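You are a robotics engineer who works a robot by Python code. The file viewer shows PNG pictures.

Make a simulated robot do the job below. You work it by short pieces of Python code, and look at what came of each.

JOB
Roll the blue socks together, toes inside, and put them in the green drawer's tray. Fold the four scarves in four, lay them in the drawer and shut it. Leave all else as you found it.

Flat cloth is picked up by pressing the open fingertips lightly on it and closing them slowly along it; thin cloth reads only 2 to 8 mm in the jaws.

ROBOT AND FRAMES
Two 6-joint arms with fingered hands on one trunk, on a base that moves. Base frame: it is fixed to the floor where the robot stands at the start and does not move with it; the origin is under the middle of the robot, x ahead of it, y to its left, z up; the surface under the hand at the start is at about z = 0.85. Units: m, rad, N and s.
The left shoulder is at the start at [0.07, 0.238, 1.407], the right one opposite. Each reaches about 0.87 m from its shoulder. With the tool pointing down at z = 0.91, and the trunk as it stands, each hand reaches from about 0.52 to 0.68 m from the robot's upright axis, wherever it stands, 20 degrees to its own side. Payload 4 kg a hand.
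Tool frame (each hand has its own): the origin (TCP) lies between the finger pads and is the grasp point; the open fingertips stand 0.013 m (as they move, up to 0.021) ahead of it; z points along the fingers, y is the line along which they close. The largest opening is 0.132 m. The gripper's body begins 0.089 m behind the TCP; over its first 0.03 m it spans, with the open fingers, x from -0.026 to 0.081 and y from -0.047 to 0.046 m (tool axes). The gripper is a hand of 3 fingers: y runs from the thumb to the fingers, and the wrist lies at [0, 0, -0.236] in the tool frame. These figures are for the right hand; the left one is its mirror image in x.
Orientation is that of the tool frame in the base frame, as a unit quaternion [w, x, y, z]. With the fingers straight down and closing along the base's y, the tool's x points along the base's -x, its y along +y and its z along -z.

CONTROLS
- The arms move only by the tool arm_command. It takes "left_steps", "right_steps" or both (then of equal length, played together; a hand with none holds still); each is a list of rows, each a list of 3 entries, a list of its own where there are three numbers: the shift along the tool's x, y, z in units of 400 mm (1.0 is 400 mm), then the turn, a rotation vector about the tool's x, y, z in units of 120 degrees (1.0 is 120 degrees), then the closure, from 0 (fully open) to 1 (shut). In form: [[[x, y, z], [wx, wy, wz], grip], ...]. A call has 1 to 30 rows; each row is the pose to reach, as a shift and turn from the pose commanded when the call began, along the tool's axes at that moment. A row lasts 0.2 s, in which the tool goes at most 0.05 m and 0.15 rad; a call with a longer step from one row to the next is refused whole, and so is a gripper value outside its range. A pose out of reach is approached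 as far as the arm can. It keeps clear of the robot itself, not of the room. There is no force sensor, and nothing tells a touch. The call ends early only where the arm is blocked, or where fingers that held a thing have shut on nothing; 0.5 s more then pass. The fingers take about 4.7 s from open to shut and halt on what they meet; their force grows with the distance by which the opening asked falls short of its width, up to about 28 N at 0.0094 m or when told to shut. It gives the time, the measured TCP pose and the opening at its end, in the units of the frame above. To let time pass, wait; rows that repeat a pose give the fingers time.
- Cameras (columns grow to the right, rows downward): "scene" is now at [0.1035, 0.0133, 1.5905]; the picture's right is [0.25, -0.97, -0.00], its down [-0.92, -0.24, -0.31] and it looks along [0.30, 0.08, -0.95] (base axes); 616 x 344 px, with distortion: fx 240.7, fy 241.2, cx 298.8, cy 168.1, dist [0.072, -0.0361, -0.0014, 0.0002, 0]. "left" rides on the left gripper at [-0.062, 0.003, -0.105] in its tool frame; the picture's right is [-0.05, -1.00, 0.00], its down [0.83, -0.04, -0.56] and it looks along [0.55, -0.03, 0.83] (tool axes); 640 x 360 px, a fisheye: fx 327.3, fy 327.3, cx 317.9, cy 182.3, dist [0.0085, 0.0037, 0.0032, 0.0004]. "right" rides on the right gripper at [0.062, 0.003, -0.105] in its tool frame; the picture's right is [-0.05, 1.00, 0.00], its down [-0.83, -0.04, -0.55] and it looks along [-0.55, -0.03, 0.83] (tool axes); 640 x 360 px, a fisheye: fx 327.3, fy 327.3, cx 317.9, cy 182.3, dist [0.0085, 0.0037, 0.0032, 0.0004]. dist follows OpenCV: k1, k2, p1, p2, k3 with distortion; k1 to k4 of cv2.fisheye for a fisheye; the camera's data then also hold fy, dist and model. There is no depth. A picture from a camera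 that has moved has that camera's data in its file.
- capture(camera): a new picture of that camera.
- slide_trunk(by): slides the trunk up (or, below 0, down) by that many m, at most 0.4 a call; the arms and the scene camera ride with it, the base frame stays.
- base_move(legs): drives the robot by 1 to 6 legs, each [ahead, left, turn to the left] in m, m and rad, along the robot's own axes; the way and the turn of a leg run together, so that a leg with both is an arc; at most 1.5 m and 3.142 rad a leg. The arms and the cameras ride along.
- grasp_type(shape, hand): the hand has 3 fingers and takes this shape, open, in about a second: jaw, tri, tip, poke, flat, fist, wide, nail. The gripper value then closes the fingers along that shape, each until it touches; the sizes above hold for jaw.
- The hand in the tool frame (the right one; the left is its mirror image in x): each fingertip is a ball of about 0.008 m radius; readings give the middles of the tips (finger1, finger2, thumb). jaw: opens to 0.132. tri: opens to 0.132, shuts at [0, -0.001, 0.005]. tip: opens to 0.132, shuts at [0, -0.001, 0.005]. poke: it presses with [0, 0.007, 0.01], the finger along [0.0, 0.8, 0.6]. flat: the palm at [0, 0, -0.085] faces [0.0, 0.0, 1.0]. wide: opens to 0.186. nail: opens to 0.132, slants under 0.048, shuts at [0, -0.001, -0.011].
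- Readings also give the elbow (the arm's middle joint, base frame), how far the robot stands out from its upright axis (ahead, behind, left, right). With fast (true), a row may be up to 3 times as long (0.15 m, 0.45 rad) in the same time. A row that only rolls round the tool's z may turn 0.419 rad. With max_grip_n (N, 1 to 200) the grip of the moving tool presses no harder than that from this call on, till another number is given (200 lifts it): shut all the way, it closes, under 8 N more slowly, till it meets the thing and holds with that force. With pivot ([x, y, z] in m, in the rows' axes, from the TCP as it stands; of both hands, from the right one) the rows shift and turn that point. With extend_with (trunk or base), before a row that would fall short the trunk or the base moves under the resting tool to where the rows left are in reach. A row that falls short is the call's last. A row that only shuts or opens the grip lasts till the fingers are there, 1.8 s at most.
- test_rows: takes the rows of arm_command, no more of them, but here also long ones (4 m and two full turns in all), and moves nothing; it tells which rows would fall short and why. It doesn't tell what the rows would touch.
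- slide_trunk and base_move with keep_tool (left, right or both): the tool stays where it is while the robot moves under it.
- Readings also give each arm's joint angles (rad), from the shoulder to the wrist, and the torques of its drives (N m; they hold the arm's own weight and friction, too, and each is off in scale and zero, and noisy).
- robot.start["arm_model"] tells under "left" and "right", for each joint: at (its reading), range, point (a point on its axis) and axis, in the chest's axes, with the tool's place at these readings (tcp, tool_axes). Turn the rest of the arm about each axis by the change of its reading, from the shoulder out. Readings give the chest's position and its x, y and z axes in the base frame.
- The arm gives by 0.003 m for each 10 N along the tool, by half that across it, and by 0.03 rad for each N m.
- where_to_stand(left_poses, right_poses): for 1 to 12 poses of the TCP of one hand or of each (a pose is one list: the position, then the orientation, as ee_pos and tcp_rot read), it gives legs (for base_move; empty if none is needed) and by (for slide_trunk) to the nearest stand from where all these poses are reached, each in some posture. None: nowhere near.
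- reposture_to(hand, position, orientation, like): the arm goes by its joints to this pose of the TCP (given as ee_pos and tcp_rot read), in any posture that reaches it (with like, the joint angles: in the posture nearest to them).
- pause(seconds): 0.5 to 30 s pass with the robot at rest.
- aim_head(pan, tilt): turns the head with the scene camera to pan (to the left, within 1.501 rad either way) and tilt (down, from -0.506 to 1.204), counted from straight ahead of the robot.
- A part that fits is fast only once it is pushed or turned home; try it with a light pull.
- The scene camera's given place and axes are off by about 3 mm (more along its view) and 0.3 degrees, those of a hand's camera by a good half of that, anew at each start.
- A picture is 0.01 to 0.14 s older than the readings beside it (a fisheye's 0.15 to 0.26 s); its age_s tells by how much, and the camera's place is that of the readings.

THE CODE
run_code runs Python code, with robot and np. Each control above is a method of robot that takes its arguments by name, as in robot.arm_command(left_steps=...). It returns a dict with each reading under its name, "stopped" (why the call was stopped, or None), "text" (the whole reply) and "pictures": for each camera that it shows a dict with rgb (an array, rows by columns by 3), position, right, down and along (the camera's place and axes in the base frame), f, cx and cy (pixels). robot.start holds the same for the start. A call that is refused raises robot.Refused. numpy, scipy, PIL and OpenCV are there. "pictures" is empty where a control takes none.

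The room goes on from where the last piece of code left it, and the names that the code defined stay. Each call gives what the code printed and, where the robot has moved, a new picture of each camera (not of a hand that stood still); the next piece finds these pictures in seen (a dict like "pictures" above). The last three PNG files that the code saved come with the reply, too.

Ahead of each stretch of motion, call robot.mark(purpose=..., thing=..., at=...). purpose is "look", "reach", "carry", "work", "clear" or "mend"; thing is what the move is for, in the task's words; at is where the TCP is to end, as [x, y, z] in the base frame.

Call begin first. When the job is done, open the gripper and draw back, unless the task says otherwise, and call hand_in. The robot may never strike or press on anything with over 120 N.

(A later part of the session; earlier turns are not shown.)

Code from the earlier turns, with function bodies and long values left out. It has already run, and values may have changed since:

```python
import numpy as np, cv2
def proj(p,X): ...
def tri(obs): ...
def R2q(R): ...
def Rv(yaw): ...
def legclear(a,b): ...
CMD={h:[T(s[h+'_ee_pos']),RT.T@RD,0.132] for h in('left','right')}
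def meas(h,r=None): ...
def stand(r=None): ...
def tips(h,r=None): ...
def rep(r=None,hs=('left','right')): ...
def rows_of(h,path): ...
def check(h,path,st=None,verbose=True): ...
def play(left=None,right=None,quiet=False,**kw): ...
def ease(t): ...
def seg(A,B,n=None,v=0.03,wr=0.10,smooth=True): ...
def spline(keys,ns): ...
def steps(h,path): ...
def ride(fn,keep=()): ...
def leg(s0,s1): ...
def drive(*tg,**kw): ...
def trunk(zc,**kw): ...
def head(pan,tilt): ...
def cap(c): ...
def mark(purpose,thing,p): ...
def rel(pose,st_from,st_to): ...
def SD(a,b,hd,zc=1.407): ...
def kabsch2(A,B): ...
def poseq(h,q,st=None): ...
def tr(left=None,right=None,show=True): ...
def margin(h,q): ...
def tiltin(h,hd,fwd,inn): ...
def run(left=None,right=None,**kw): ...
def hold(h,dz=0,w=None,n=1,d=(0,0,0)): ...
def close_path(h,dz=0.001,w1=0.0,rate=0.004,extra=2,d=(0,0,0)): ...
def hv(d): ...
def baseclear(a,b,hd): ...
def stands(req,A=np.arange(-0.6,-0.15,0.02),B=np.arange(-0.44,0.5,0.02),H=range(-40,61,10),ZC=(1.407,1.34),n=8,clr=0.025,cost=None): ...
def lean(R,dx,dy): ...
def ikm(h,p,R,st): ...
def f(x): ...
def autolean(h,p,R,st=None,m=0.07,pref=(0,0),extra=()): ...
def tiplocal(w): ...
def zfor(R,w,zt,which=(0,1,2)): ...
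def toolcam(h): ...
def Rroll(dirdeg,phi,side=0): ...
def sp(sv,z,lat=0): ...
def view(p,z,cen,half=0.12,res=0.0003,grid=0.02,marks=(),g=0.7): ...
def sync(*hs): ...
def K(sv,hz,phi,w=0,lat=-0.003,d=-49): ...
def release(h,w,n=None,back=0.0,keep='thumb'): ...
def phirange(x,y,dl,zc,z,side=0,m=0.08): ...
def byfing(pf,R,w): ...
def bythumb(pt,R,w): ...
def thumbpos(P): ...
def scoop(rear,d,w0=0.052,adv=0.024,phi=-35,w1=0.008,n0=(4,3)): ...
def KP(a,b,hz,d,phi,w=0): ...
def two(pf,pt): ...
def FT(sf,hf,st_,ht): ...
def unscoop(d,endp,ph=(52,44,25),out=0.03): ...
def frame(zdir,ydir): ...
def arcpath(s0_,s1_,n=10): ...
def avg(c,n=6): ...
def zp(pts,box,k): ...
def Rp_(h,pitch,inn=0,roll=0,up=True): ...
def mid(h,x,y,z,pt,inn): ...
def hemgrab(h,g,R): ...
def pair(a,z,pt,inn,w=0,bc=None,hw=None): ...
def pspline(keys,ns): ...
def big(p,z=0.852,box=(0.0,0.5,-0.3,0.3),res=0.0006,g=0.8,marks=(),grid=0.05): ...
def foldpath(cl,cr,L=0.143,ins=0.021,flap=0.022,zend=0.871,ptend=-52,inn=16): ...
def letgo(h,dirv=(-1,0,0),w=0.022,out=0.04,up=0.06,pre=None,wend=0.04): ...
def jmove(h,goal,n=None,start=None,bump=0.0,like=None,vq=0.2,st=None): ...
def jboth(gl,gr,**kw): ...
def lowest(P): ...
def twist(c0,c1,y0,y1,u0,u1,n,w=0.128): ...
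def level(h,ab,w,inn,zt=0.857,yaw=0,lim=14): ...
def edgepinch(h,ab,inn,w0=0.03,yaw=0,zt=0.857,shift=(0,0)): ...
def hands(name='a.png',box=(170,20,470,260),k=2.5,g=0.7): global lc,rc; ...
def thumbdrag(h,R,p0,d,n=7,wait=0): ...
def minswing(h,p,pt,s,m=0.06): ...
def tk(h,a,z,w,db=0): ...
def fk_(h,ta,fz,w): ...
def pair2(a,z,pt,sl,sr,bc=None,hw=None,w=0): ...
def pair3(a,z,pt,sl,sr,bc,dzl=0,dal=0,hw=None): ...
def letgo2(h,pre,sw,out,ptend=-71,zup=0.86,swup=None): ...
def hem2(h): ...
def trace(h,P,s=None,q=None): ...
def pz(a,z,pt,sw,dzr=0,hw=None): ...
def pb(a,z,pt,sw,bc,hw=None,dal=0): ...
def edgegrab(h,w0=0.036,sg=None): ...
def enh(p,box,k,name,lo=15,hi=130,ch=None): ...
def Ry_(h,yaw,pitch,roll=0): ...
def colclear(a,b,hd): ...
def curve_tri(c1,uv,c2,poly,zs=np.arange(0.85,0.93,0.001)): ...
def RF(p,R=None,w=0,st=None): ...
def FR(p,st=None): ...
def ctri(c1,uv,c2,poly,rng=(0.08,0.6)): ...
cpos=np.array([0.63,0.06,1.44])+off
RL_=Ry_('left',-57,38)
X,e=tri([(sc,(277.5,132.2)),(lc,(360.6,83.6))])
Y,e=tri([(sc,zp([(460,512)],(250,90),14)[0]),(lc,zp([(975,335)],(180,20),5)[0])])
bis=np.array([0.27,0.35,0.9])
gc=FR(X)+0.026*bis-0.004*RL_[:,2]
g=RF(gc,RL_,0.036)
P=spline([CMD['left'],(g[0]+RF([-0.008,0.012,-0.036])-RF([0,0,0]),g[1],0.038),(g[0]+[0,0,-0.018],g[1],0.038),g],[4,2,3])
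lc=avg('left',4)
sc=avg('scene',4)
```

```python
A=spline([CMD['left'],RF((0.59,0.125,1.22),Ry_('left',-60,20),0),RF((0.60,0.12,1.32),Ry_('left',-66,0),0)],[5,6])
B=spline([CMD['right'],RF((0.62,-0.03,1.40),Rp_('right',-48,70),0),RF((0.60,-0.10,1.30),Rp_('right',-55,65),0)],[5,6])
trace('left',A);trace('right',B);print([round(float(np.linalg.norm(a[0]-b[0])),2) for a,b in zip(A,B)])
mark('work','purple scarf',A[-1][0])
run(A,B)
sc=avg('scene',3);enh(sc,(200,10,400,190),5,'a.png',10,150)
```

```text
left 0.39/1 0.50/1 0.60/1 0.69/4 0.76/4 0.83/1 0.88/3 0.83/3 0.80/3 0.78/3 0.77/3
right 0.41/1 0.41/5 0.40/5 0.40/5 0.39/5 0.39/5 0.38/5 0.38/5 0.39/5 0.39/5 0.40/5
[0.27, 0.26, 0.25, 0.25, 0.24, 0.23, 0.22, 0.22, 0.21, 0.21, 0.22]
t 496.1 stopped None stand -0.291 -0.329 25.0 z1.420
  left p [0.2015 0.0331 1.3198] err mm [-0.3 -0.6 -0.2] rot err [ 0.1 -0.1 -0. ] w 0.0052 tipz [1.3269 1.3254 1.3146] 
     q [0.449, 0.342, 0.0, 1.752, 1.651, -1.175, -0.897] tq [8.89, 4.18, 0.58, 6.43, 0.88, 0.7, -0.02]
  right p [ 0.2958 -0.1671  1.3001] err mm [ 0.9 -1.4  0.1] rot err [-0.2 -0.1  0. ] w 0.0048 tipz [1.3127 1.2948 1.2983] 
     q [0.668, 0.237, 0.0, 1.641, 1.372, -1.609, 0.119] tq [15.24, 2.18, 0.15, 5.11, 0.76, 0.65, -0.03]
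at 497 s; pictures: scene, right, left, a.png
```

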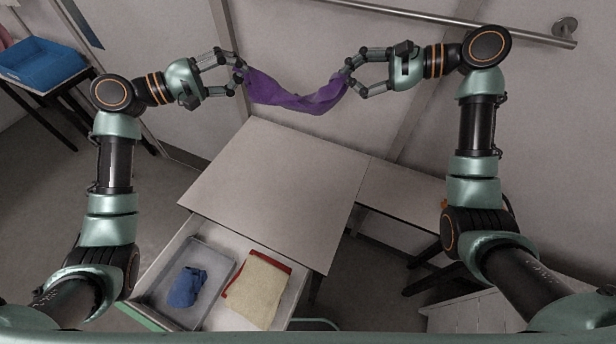

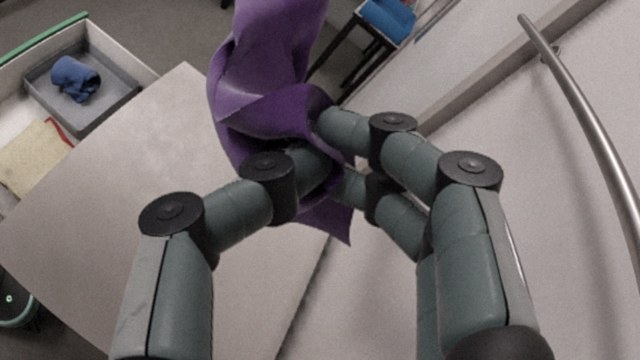

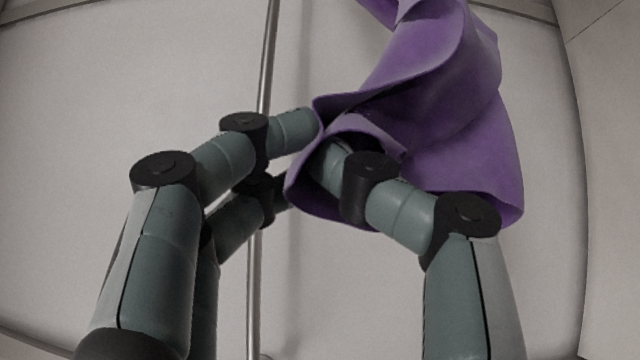

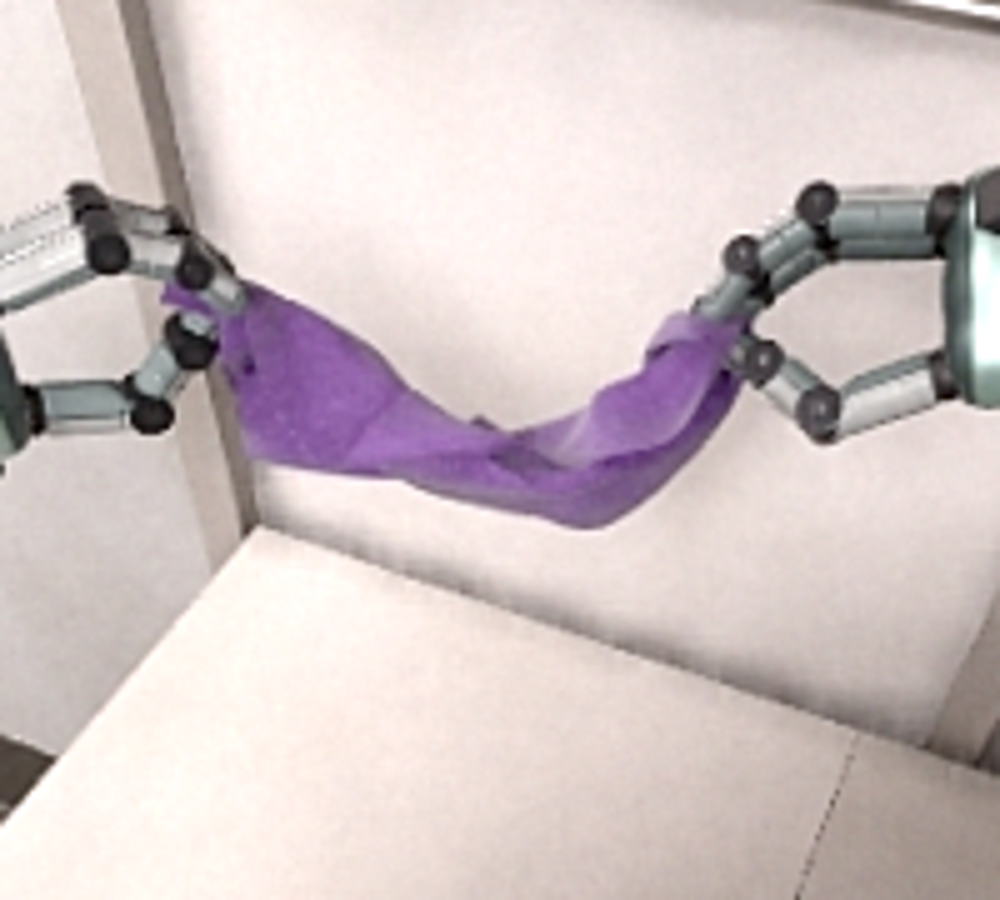

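```python
lc=avg('left',6);rc=avg('right',6)
enh(lc,(260,0,540,250),4.5,'a.png',10,140);enh(rc,(180,0,400,260),4,'b.png',10,140)
```

```text
at 497 s; pictures: a.png, b.png
```

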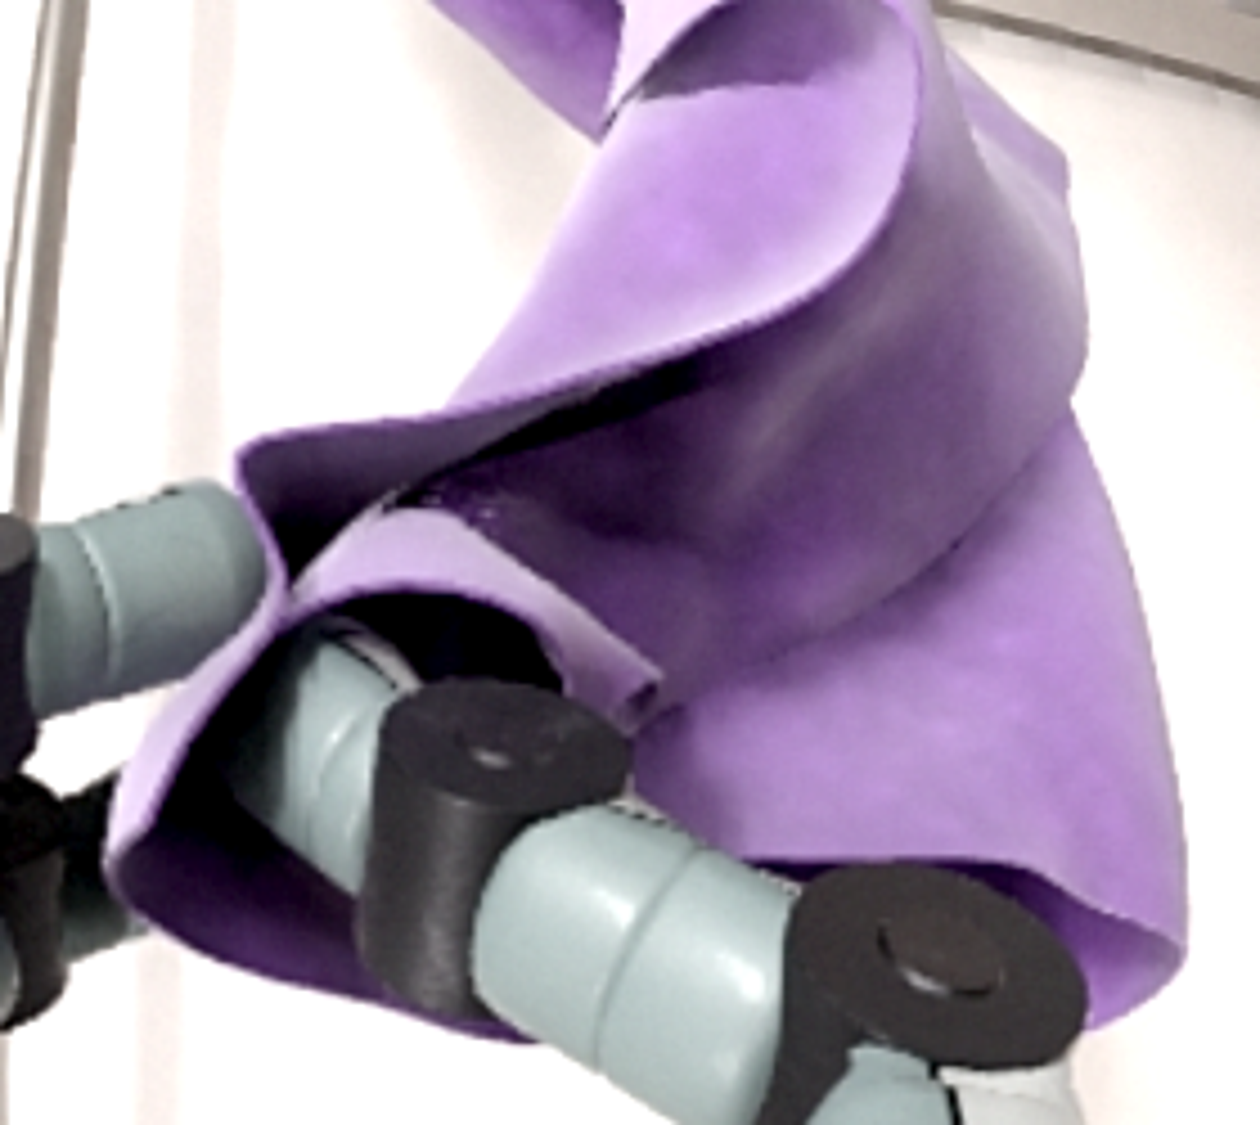

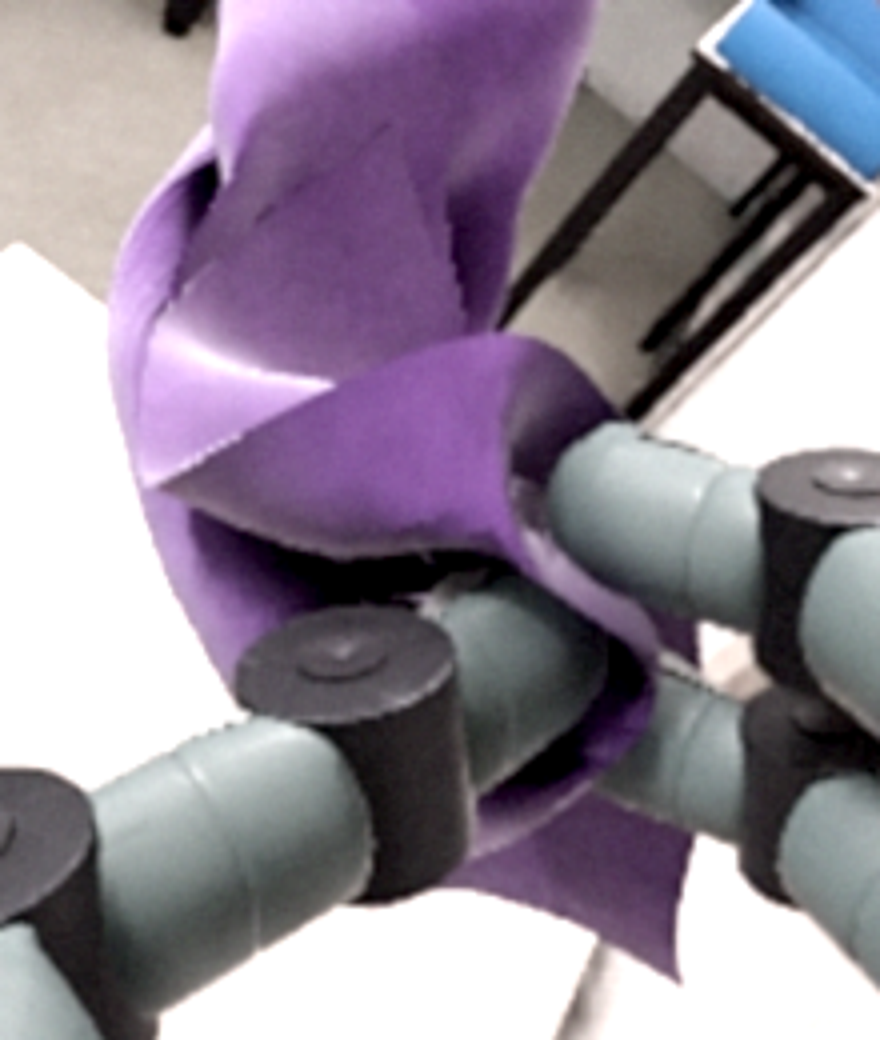

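```python
mark('mend','purple scarf',RF((0.55,0.14,1.09)))
A=spline([CMD['left'],RF((0.60,0.105,1.28),Ry_('left',-64,2),0.012),RF((0.59,0.125,1.22),Ry_('left',-62,8),0.035),RF((0.56,0.16,1.15),Ry_('left',-59,25),0.04),RF((0.545,0.15,1.08),RL_,0.04)],[4,5,4,4])
B=spline([CMD['right'],RF((0.61,-0.06,1.36),Rp_('right',-52,68),0),RF((0.62,-0.03,1.41),Rp_('right',-48,71),0),RF((0.63,0.02,1.43),Rp_('right',-46,73),0),RF((0.63,0.05,1.44),Rp_('right',-45,74),0)],[4,5,4,4])
trace('left',A);trace('right',B);print([round(float(np.linalg.norm(a[0]-b[0])),2) for a,b in zip(A,B)])
run(A,B)
```

```text
left 0.77/3 0.77/3 0.78/3 0.78/3 0.80/3 0.82/3 0.84/3 0.86/3 0.89/3 0.87/4 0.73/4 0.61/4 0.52/4 0.46/4 0.42/4 0.39/4 0.37/4
right 0.39/5 0.38/5 0.38/5 0.38/5 0.38/5 0.38/5 0.38/5 0.39/5 0.39/5 0.40/5 0.40/5 0.41/5 0.42/5 0.43/5 0.43/1 0.40/1 0.37/1
[0.2, 0.19, 0.18, 0.18, 0.19, 0.2, 0.22, 0.23, 0.25, 0.26, 0.28, 0.3, 0.32, 0.34, 0.35, 0.37, 0.38]
t 501.9 stopped None stand -0.291 -0.329 25.0 z1.420
  left p [0.1387 0.0386 1.0796] err mm [-0.6  1.3 -0.4] rot err [ 0.2 -0.1 -0.1] w 0.0384 tipz [1.1055 1.1047 1.0599] 
     q [0.286, 0.122, 0.0, 0.74, 2.498, -1.583, -2.274] tq [7.62, 2.62, 0.39, 6.52, 0.73, -0.34, 0.03]
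  right p [ 0.2599 -0.0176  1.4396] err mm [ 1.2 -0.2 -0.4] rot err [-0.1  0.2 -0.1] w 0.0048 tipz [1.4533 1.4367 1.4375] 
     q [0.99, -0.15, 0.0, 1.429, 1.143, -1.567, 0.068] tq [17.41, -1.67, 0.31, 5.58, 0.64, 0.69, 0.04]
at 502 s; pictures: scene, right, left
```

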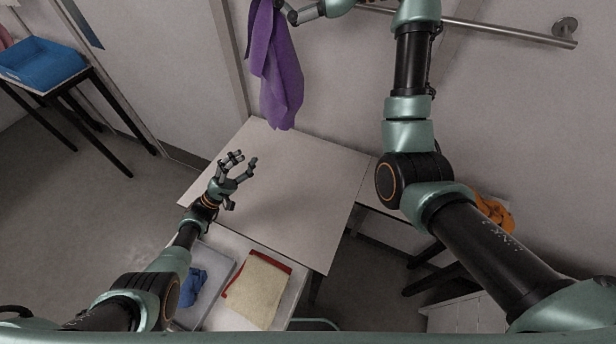

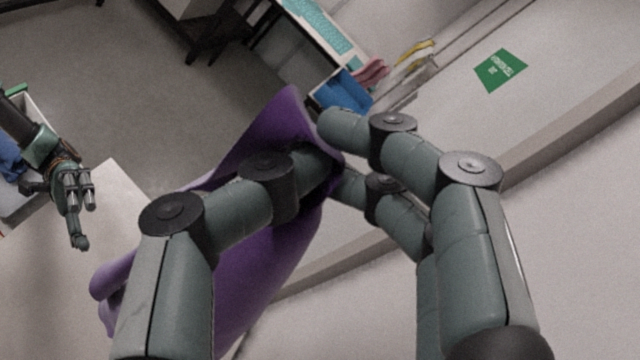

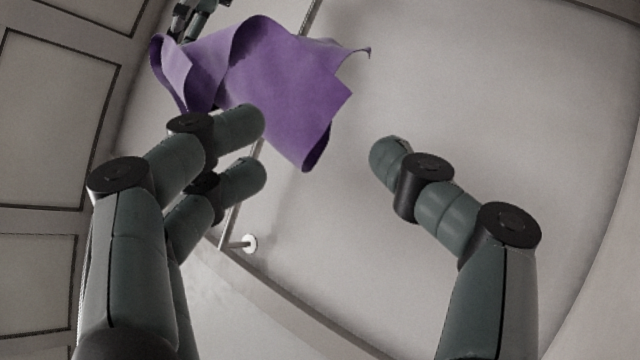

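```python
sc=avg('scene',3)
sc=avg('scene',4);lc=avg('left',4)
enh(sc,(235,0,315,145),7,'a.png',10,130);enh(lc,(140,0,400,190),5,'b.png',10,150)
```

```text
at 503 s; pictures: a.png, b.png
```

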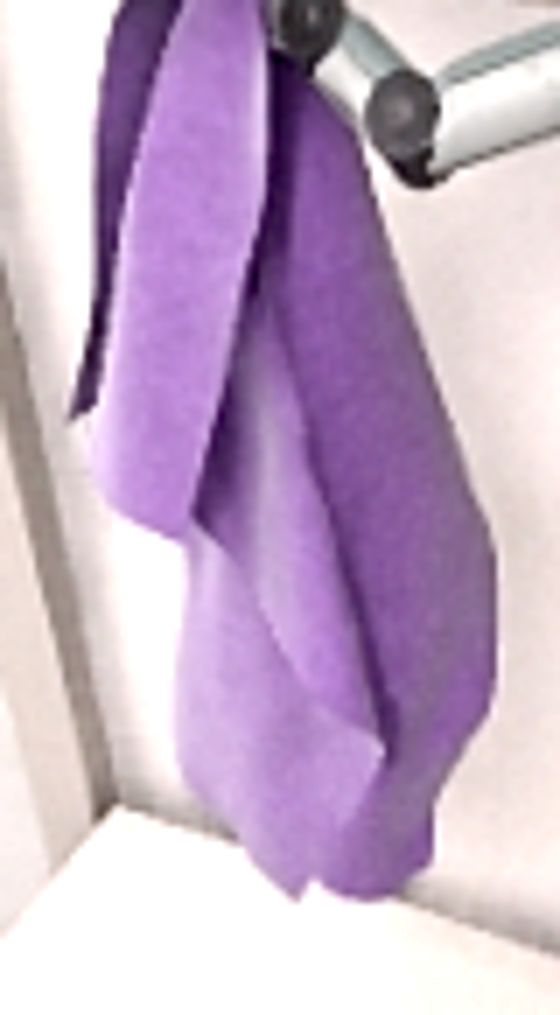

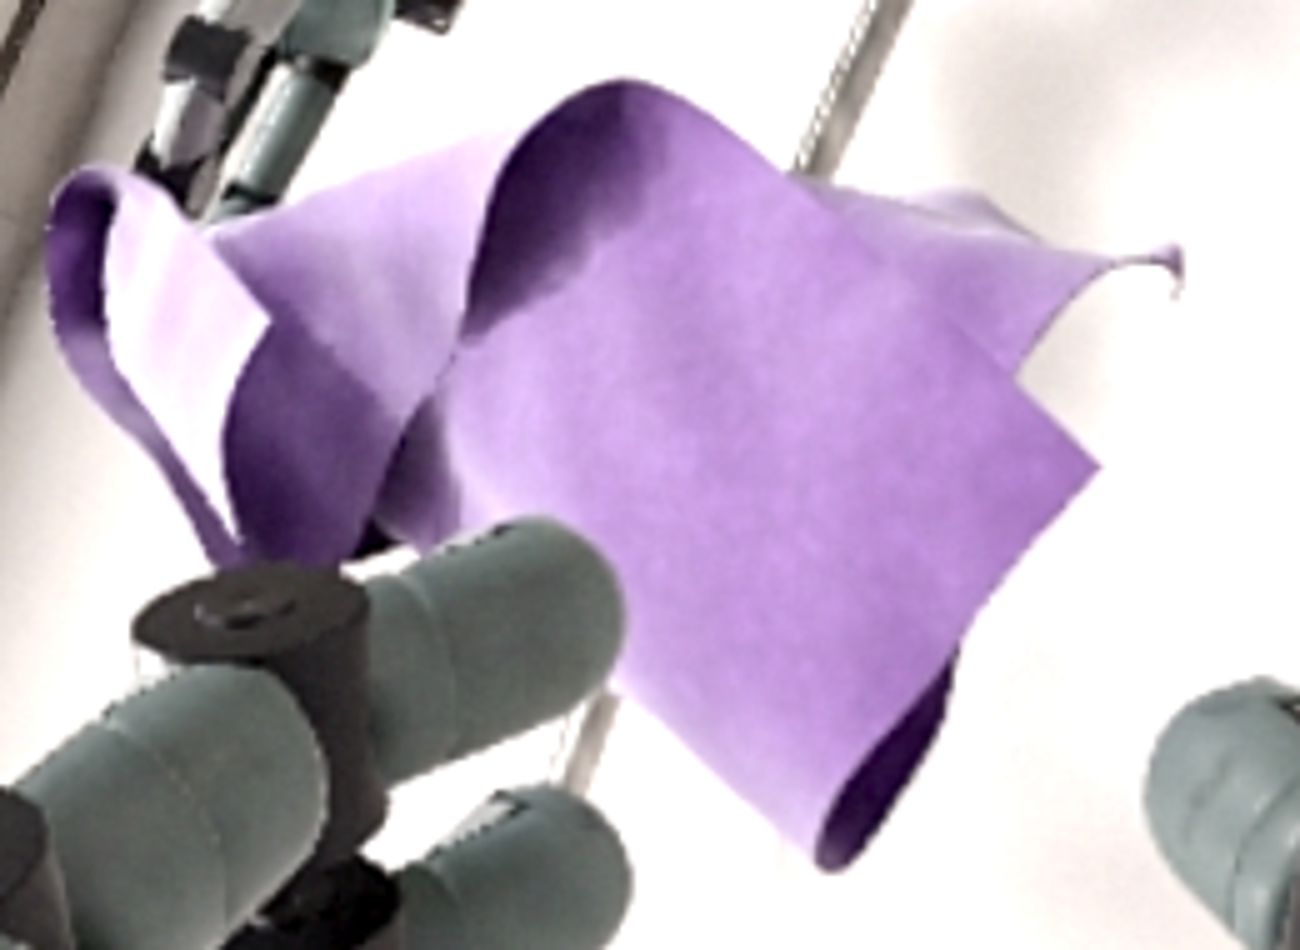

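```python
bs,bl=(235,0,315,145),(140,0,400,190)
X,e=tri([(sc,zp([(298,902)],bs,7)[0]),(lc,zp([(1100,466)],bl,5)[0])]);print(FR(X),e)
far_s=zp([(298,902),(252,865),(240,835),(185,785),(175,740)],bs,7);near_s=zp([(298,902),(330,830),(380,755),(330,720),(270,620),(195,515)],bs,7)
sec_s=zp([(310,878),(340,897),(375,902),(410,885),(433,855),(435,795),(495,700)],bs,7)
for u in zp([(1030,540),(965,630),(880,740),(820,850)],bl,5):
    Y,e=ctri(lc,u,sc,far_s,(0.12,0.35));print('far',(FR(Y)-FR(X)).round(3),e)
for u in zp([(1015,380),(900,280),(790,178),(680,100)],bl,5):
    Y,e=ctri(lc,u,sc,near_s,(0.12,0.35));print('near',(FR(Y)-FR(X)).round(3),e)
for u in zp([(1018,370),(1060,310),(1115,265),(1180,250),(1175,297)],bl,5):
    Y,e=ctri(lc,u,sc,sec_s,(0.12,0.35));print('second',(FR(Y)-FR(X)).round(3),e)
Ye,e=tri([(sc,zp([(180,540)],bs,7)[0]),(lc,zp([(272,320)],bl,5)[0])]);print('ear',FR(Ye),e)
```

```text
[0.6138 0.0617 1.1296] [array([-0.1, -0. ]), array([ 0.1, -0.1])]
far [0.006 0.012 0.007] 0.0
far [0.019 0.022 0.015] 0.0
far [0.032 0.039 0.025] 0.1
far [0.054 0.052 0.037] 0.9
near [-0.011 -0.003  0.013] 0.1
near [-0.021 -0.008  0.034] 0.0
near [-0.036 -0.01   0.051] 0.0
near [-0.027 -0.036  0.099] 0.1
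second [-0.006 -0.008  0.017] 0.1
second [-0.011 -0.017  0.014] 0.1
second [-0.011 -0.029  0.012] 0.0
second [-0.001 -0.045  0.011] 0.0
second [-0.004 -0.033  0.004] 0.0
ear [0.6    0.0845 1.3012] [array([0.2, 0.1]), array([-0.5,  0.4])]
at 503 s; pictures: none, as the robot has not moved
```

```python
e1_s=zp([(180,540),(140,520),(105,485),(95,420),(100,380)],bs,7);e2_s=zp([(180,540),(195,490),(215,390),(245,280),(268,180),(268,60)],bs,7)
for u in zp([(248,365),(226,430),(228,490),(240,540)],bl,5):
    Y,e=ctri(lc,u,sc,e1_s,(0.2,0.5));print('lower',(FR(Y)-FR(Ye)).round(3),e)
for u in zp([(240,280),(205,232),(165,195),(115,172)],bl,5):
    Y,e=ctri(lc,u,sc,e2_s,(0.2,0.5));print('vert',(FR(Y)-FR(Ye)).round(3),e)
rim_s=zp([(380,755),(330,720),(290,665),(270,620),(235,565),(195,515)],bs,7)
for u in zp([(620,80),(530,130),(490,210),(465,330),(400,440),(360,540)],bl,5):
    Y,e=ctri(lc,u,sc,rim_s,(0.15,0.5));print('body rim',(FR(Y)-FR(Ye)).round(3),e)
rc=avg('right',4);enh(rc,(70,60,360,360),3,'c.png',10,130)
```

```text
lower [0.004 0.008 0.002] 0.1
lower [0.012 0.019 0.005] 0.1
lower [0.025 0.026 0.009] 0.0
lower [0.04  0.03  0.016] 0.3
vert [ 0.023 -0.026  0.07 ] 0.0
vert [ 0.01  -0.028  0.076] 0.5
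vert [-0.024 -0.009  0.03 ] 0.0
vert [ 0.002 -0.038  0.131] 0.3
body rim [-0.019 -0.056 -0.063] 0.1
body rim [-0.018 -0.042 -0.051] 0.1
body rim [-0.006 -0.031 -0.043] 0.1
body rim [ 0.016 -0.019 -0.032] 0.1
body rim [ 0.033 -0.001 -0.016] 0.1
body rim [ 0.042  0.019 -0.016] 7.5
at 503 s; pictures: c.png
```

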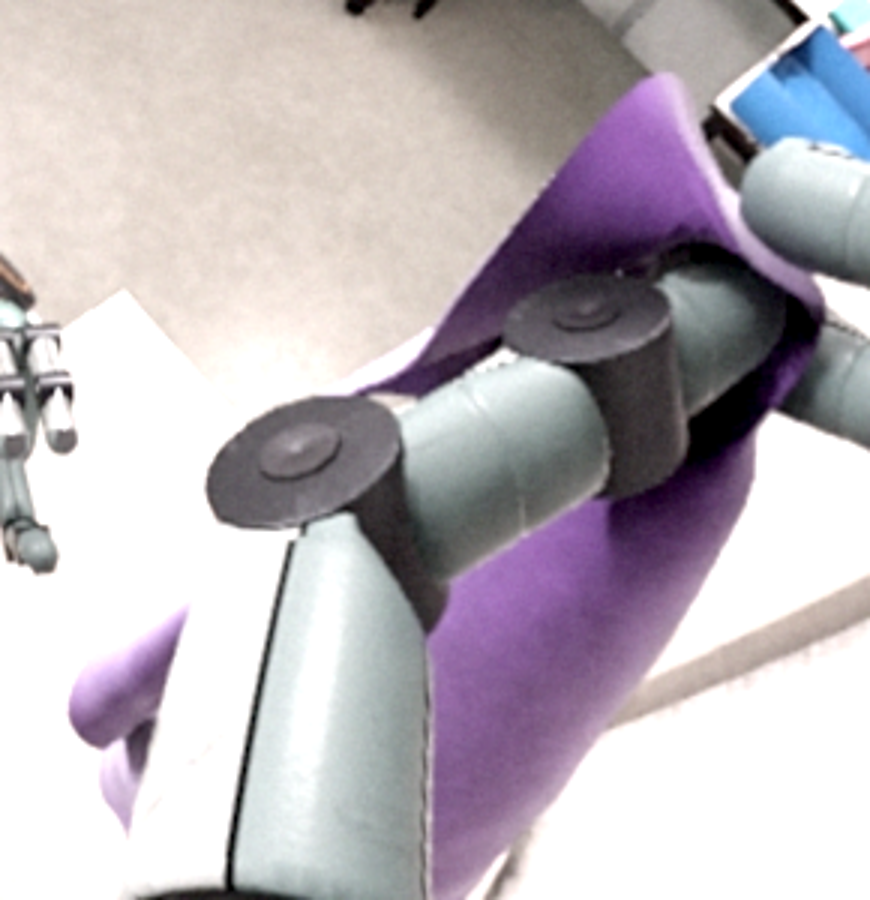

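```python
nE=np.array([-0.86,0.48,0.15]);bisE=np.array([0.36,0.38,0.85]);RE=Ry_('left',-37,36)
bite=FR(Ye)+0.023*bisE
def thb(p,w,R=None): 
    q=RF(p,RE if R is None else R,w);return bythumb(q[0],q[1],w)
k_pre=thb(bite+0.045*nE+[0,0.01,-0.05],0.034);k_low=thb(bite-0.008*nE+[0,0,-0.036],0.034);k_in=thb(bite-0.011*nE+[0,0,-0.006],0.032)
P=spline([CMD['left'],RF((0.535,0.165,1.19),Ry_('left',-48,37),0.036),k_pre],[4,5]);trace('left',P+[k_low,k_in])
mark('reach','purple scarf',k_in[0])
run(left=P)
sc=avg('scene',4);lc=avg('left',4)
enh(sc,(225,0,315,110),7,'a.png',10,130);enh(lc,(150,0,450,240),4,'b.png',10,170);print(proj(lc,[Ye,RF(bite)]))
```

```text
left 0.33/4 0.31/4 0.29/4 0.29/4 0.30/4 0.32/4 0.37/4 0.45/4 0.44/1 0.19/1 0.16/1
t 504.9 stopped None stand -0.292 -0.329 25.0 z1.420
  left p [0.1535 0.0295 1.2958] err mm [-0.9  0.4  0.4] rot err [ 0.4 -0.1 -0. ] w 0.0337 tipz [1.3187 1.3189 1.2768] 
     q [-0.033, 0.059, 0.0, 1.888, 2.306, -0.66, -1.963] tq [5.36, 1.31, 0.49, 8.03, 0.65, -0.3, 0.03]
[[387.2345  88.2949]
 [353.7671  99.8831]]
at 506 s; pictures: scene, left, a.png, b.png
```

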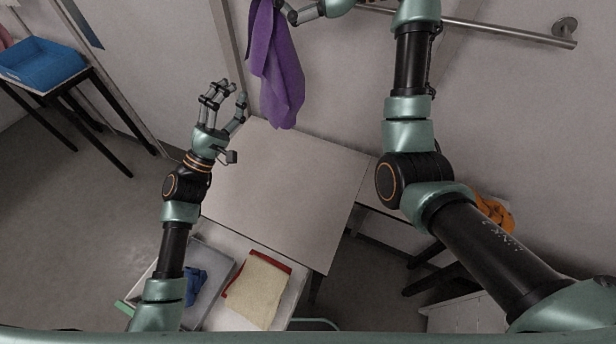

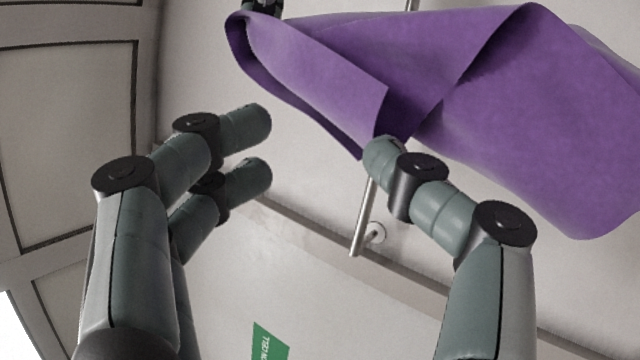

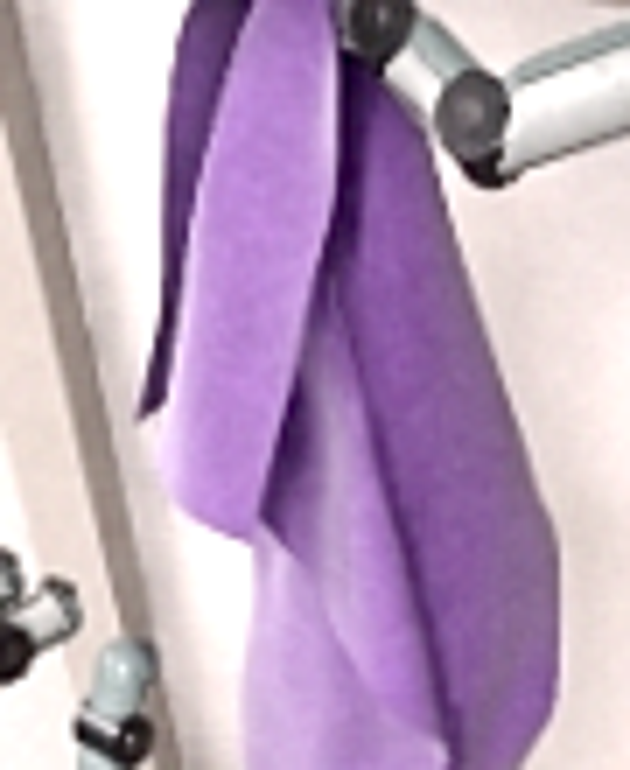

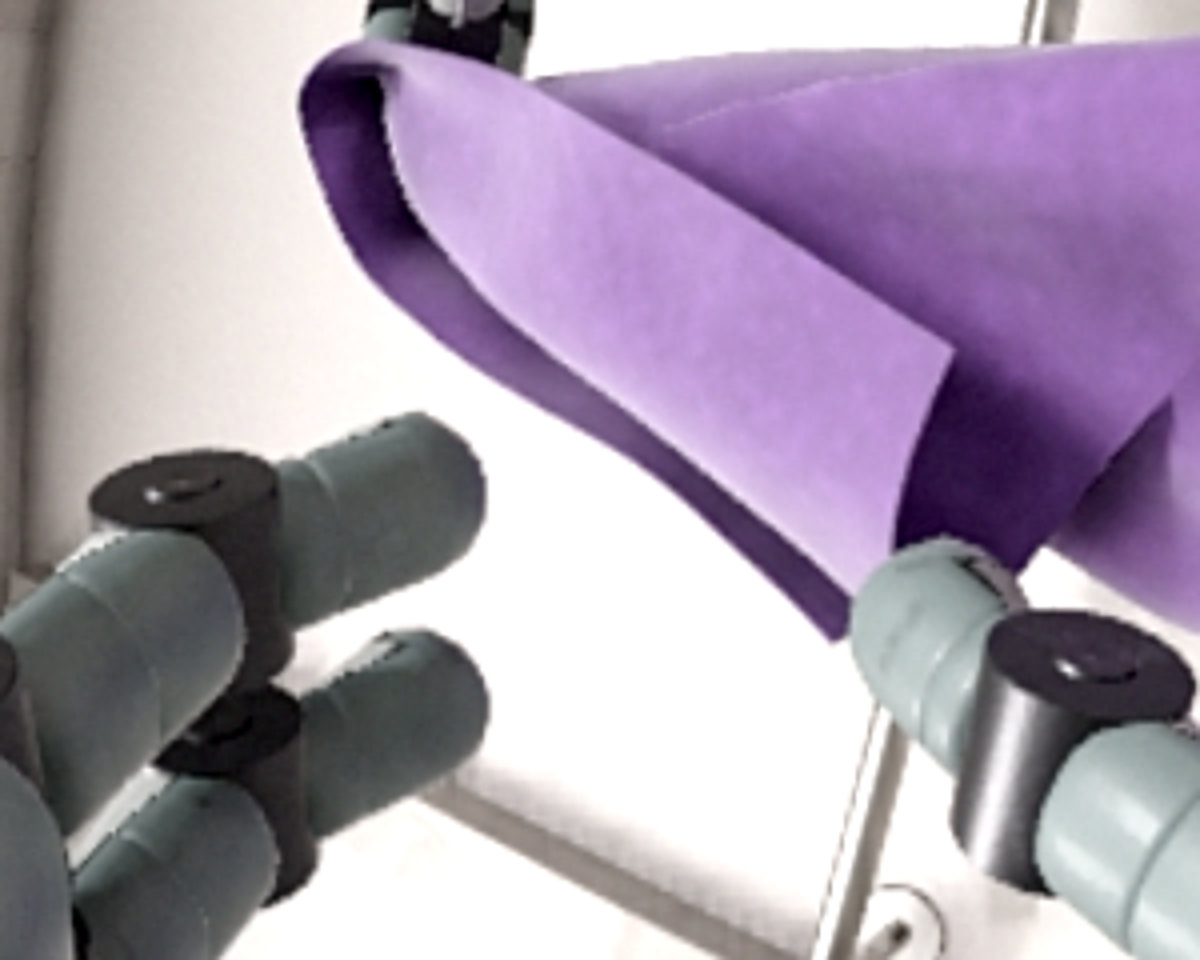

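```python
P=spline([CMD['left'],k_low,k_in],[4,4])
run(left=P)
lc=avg('left',4);enh(lc,(200,20,480,260),4,'b.png',10,170)
sc=avg('scene',4);enh(sc,(215,0,305,110),7,'a.png',10,130)
```

```text
t 507.9 stopped None stand -0.291 -0.329 25.0 z1.420
  left p [0.2139 0.0159 1.3308] err mm [-0.4 -0.   0.6] rot err [ 0.4  0.1 -0.1] w 0.0318 tipz [1.3527 1.3536 1.3128] 
     q [0.14, -0.08, 0.0, 1.801, 2.047, -0.641, -1.81] tq [6.94, -1.56, 0.64, 7.99, 0.5, -0.04, 0.02]
at 508 s; pictures: scene, left, b.png, a.png
```

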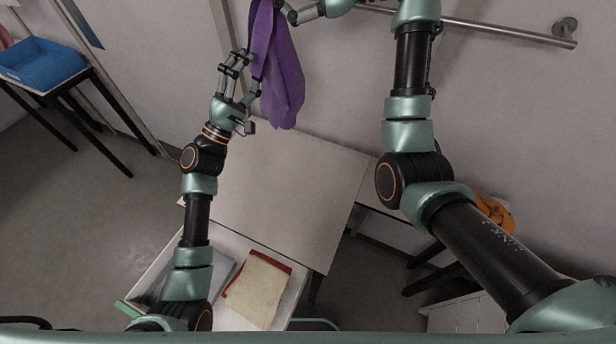

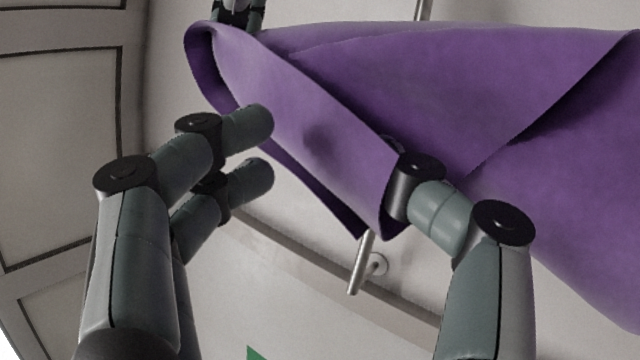

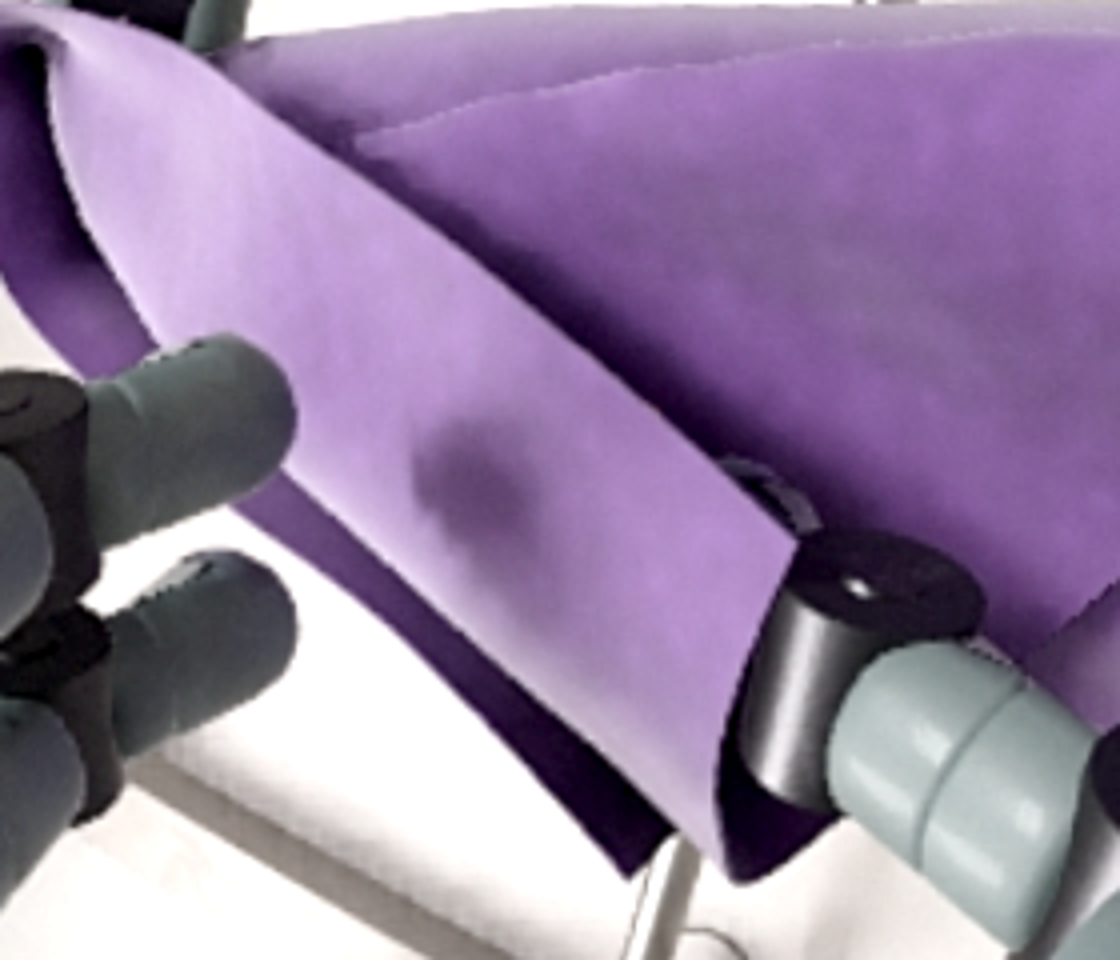

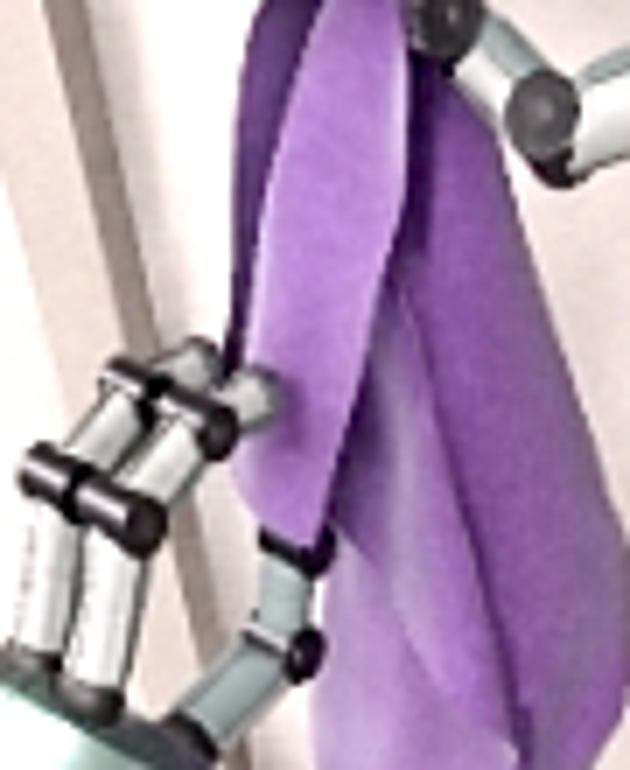

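```python
k_cl=thb(bite-0.006*nE+[0,0,-0.004],0.0)
P=seg(CMD['left'],k_cl,n=7,smooth=False);P+=[P[-1]]*2
run(left=P)
lc=avg('left',4);enh(lc,(200,20,480,260),4,'b.png',10,170)
```

```text
t 510.4 stopped None stand -0.291 -0.329 25.0 z1.420
  left p [0.2177 0.0136 1.3201] err mm [-0.9 -0.3  0.1] rot err [ 0.4  0.  -0.1] w 0.0 tipz [1.3279 1.3281 1.3188] 
     q [0.14, -0.091, 0.0, 1.766, 2.08, -0.66, -1.862] tq [7.03, -0.94, 0.61, 8.02, 0.54, -0.12, 0.0]
at 511 s; pictures: scene, left, b.png
```

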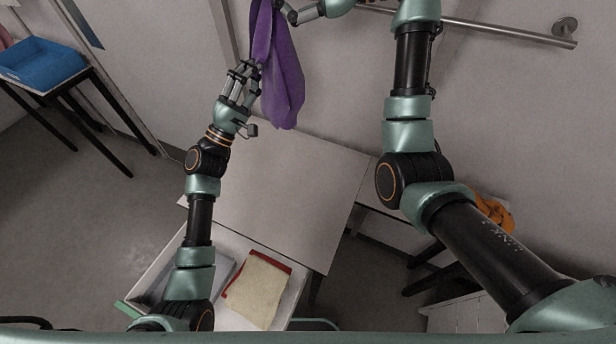

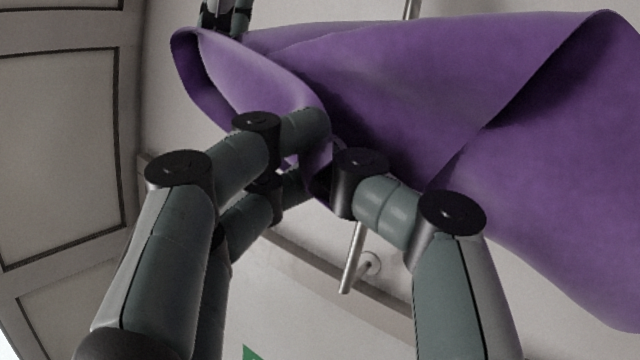

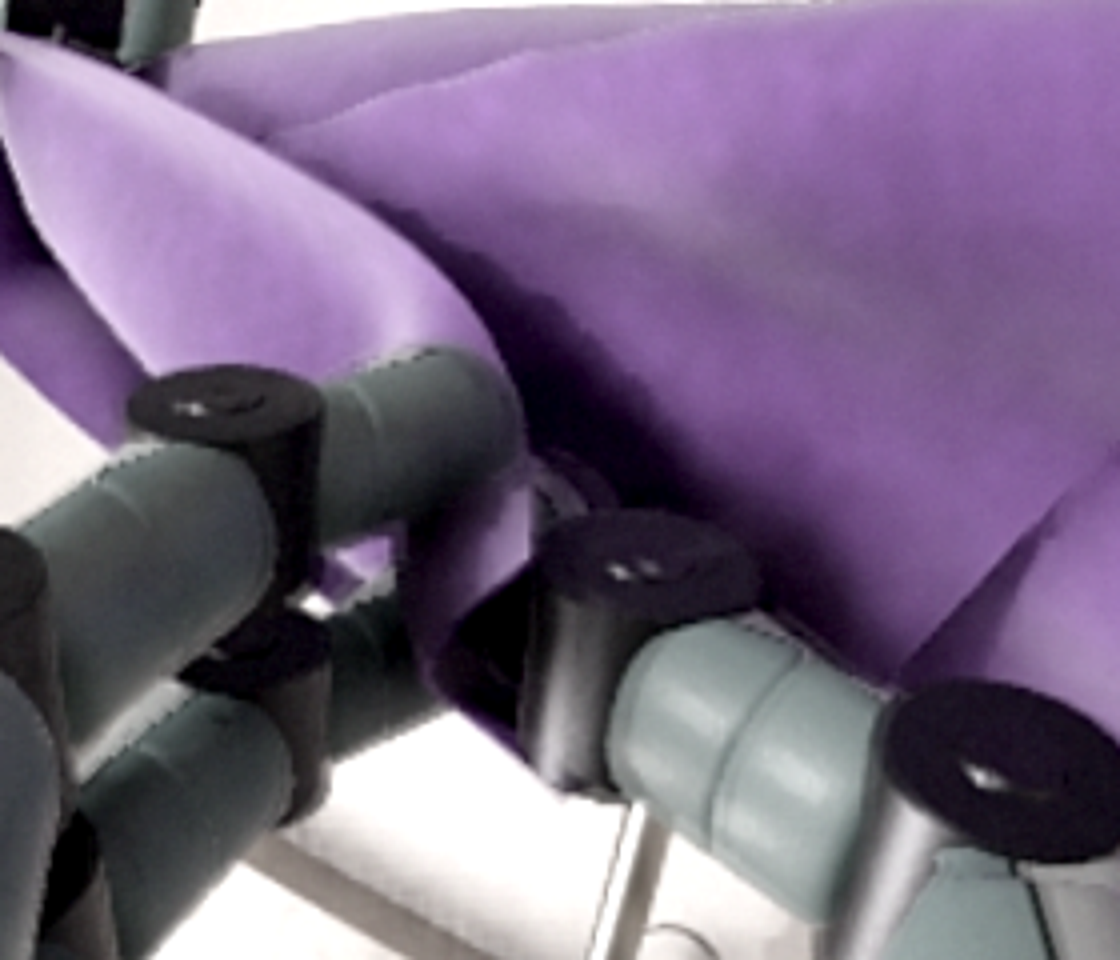

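```python
gl=RF((0.62,0.035,1.43),Rp_('left',-65,72),0);gr=RF((0.625,-0.075,1.39),Rp_('right',-55,72),0)
A=jmove('left',gl);B=seg(CMD['right'],gr,n=len(A))
trace('left',A);trace('right',B);print([round(float(np.linalg.norm(a[0]-b[0])),3) for a,b in zip(A,B)]);print([FR(p).round(2).tolist() for p,R,w in A][::2])
```

```text
left 0.16/1 0.17/1 0.18/1 0.20/1 0.23/1 0.28/1 0.33/1 0.39/1 0.44/1 0.49/1 0.54/1 0.59/1 0.55/5 0.48/5 0.43/5 0.38/5 0.34/5 0.30/5
right 0.39/1 0.41/1 0.43/5 0.42/5 0.42/5 0.41/5 0.41/5 0.40/5 0.40/5 0.39/5 0.39/5 0.38/5 0.38/5 0.38/5 0.37/5 0.37/5 0.37/5 0.36/5
[0.12, 0.108, 0.095, 0.082, 0.07, 0.058, 0.049, 0.042, 0.039, 0.039, 0.043, 0.05, 0.06, 0.072, 0.084, 0.096, 0.108, 0.117]
[[0.61, 0.09, 1.33], [0.61, 0.07, 1.35], [0.61, 0.05, 1.37], [0.61, 0.03, 1.39], [0.61, 0.02, 1.4], [0.61, 0.01, 1.41], [0.61, 0.01, 1.41], [0.62, 0.02, 1.42], [0.62, 0.03, 1.43]]
at 511 s; pictures: none, as the robot has not moved
```

```python
n=len(A);Rs=[a[1] for a in A];r0=FR(CMD['left'][0])-FR(CMD['right'][0]);print(r0)
from scipy.interpolate import PchipInterpolator
rv=PchipInterpolator([0,0.35,0.7,1],[r0,[-0.008,0.088,-0.072],[-0.005,0.113,-0.01],[-0.005,0.11,0.035]])
A=[(RF(FR(b[0])+rv(0.5*((i+1)/n+ease((i+1)/n)))),Rs[i],0) for i,b in enumerate(B)]
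trace('left',A);print(steps('left',A))
mark('work','purple scarf',A[-1][0])
run(A,B)
```

```text
[-0.023   0.0453 -0.12  ]
left 0.21/1 0.28/1 0.36/1 0.43/1 0.51/1 0.60/1 0.69/1 0.76/1 0.78/5 0.71/5 0.65/5 0.59/5 0.53/5 0.47/5 0.42/5 0.37/5 0.34/5 0.30/5
(np.float64(0.0106), np.float64(0.136))
t 515.6 stopped None stand -0.290 -0.329 25.0 z1.420
  left p [ 0.2546 -0.0356  1.4245] err mm [-1.1 -0.6 -0.5] rot err [ 0.5 -0.1 -0.1] w 0.0 tipz [1.4338 1.4139 1.4243] 
     q [1.005, 0.056, 0.0, 1.431, 1.335, -1.709, 0.398] tq [13.35, 1.09, 0.69, 5.87, 0.79, 0.66, 0.1]
  right p [ 0.3079 -0.1339  1.3905] err mm [ 1.1 -1.4  0.5] rot err [0.  0.2 0. ] w 0.0048 tipz [1.4039 1.3851 1.3888] 
     q [0.908, 0.164, 0.0, 1.454, 1.426, -1.646, 0.169] tq [17.04, 1.18, 0.17, 4.86, 0.67, 0.66, -0.01]
at 516 s; pictures: scene, right, left
```

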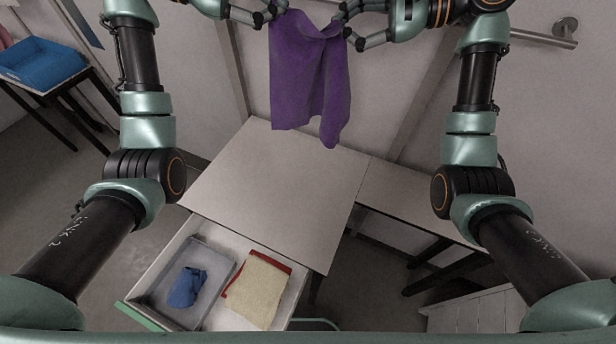

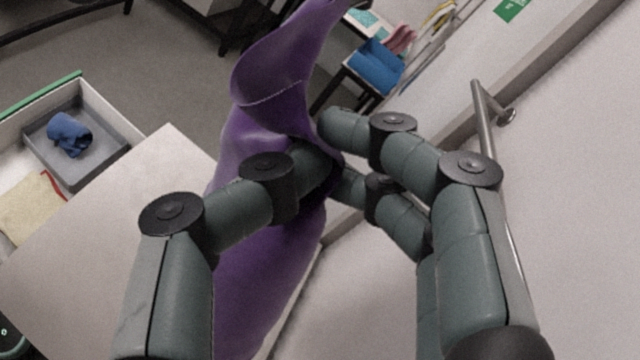

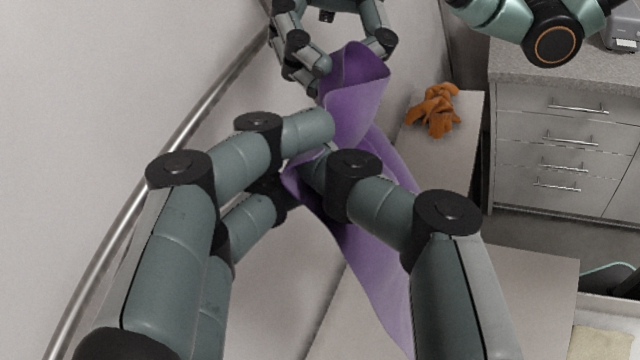

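```python
sc=avg('scene',3);sc=avg('scene',6);lc=avg('left',4);rc=avg('right',4)
enh(sc,(245,0,385,160),6.5,'a.png',10,110);enh(lc,(260,0,440,240),4,'b.png',10,170);enh(rc,(190,0,390,220),4,'c.png',10,150)
```

```text
at 516 s; pictures: a.png, b.png, c.png
```

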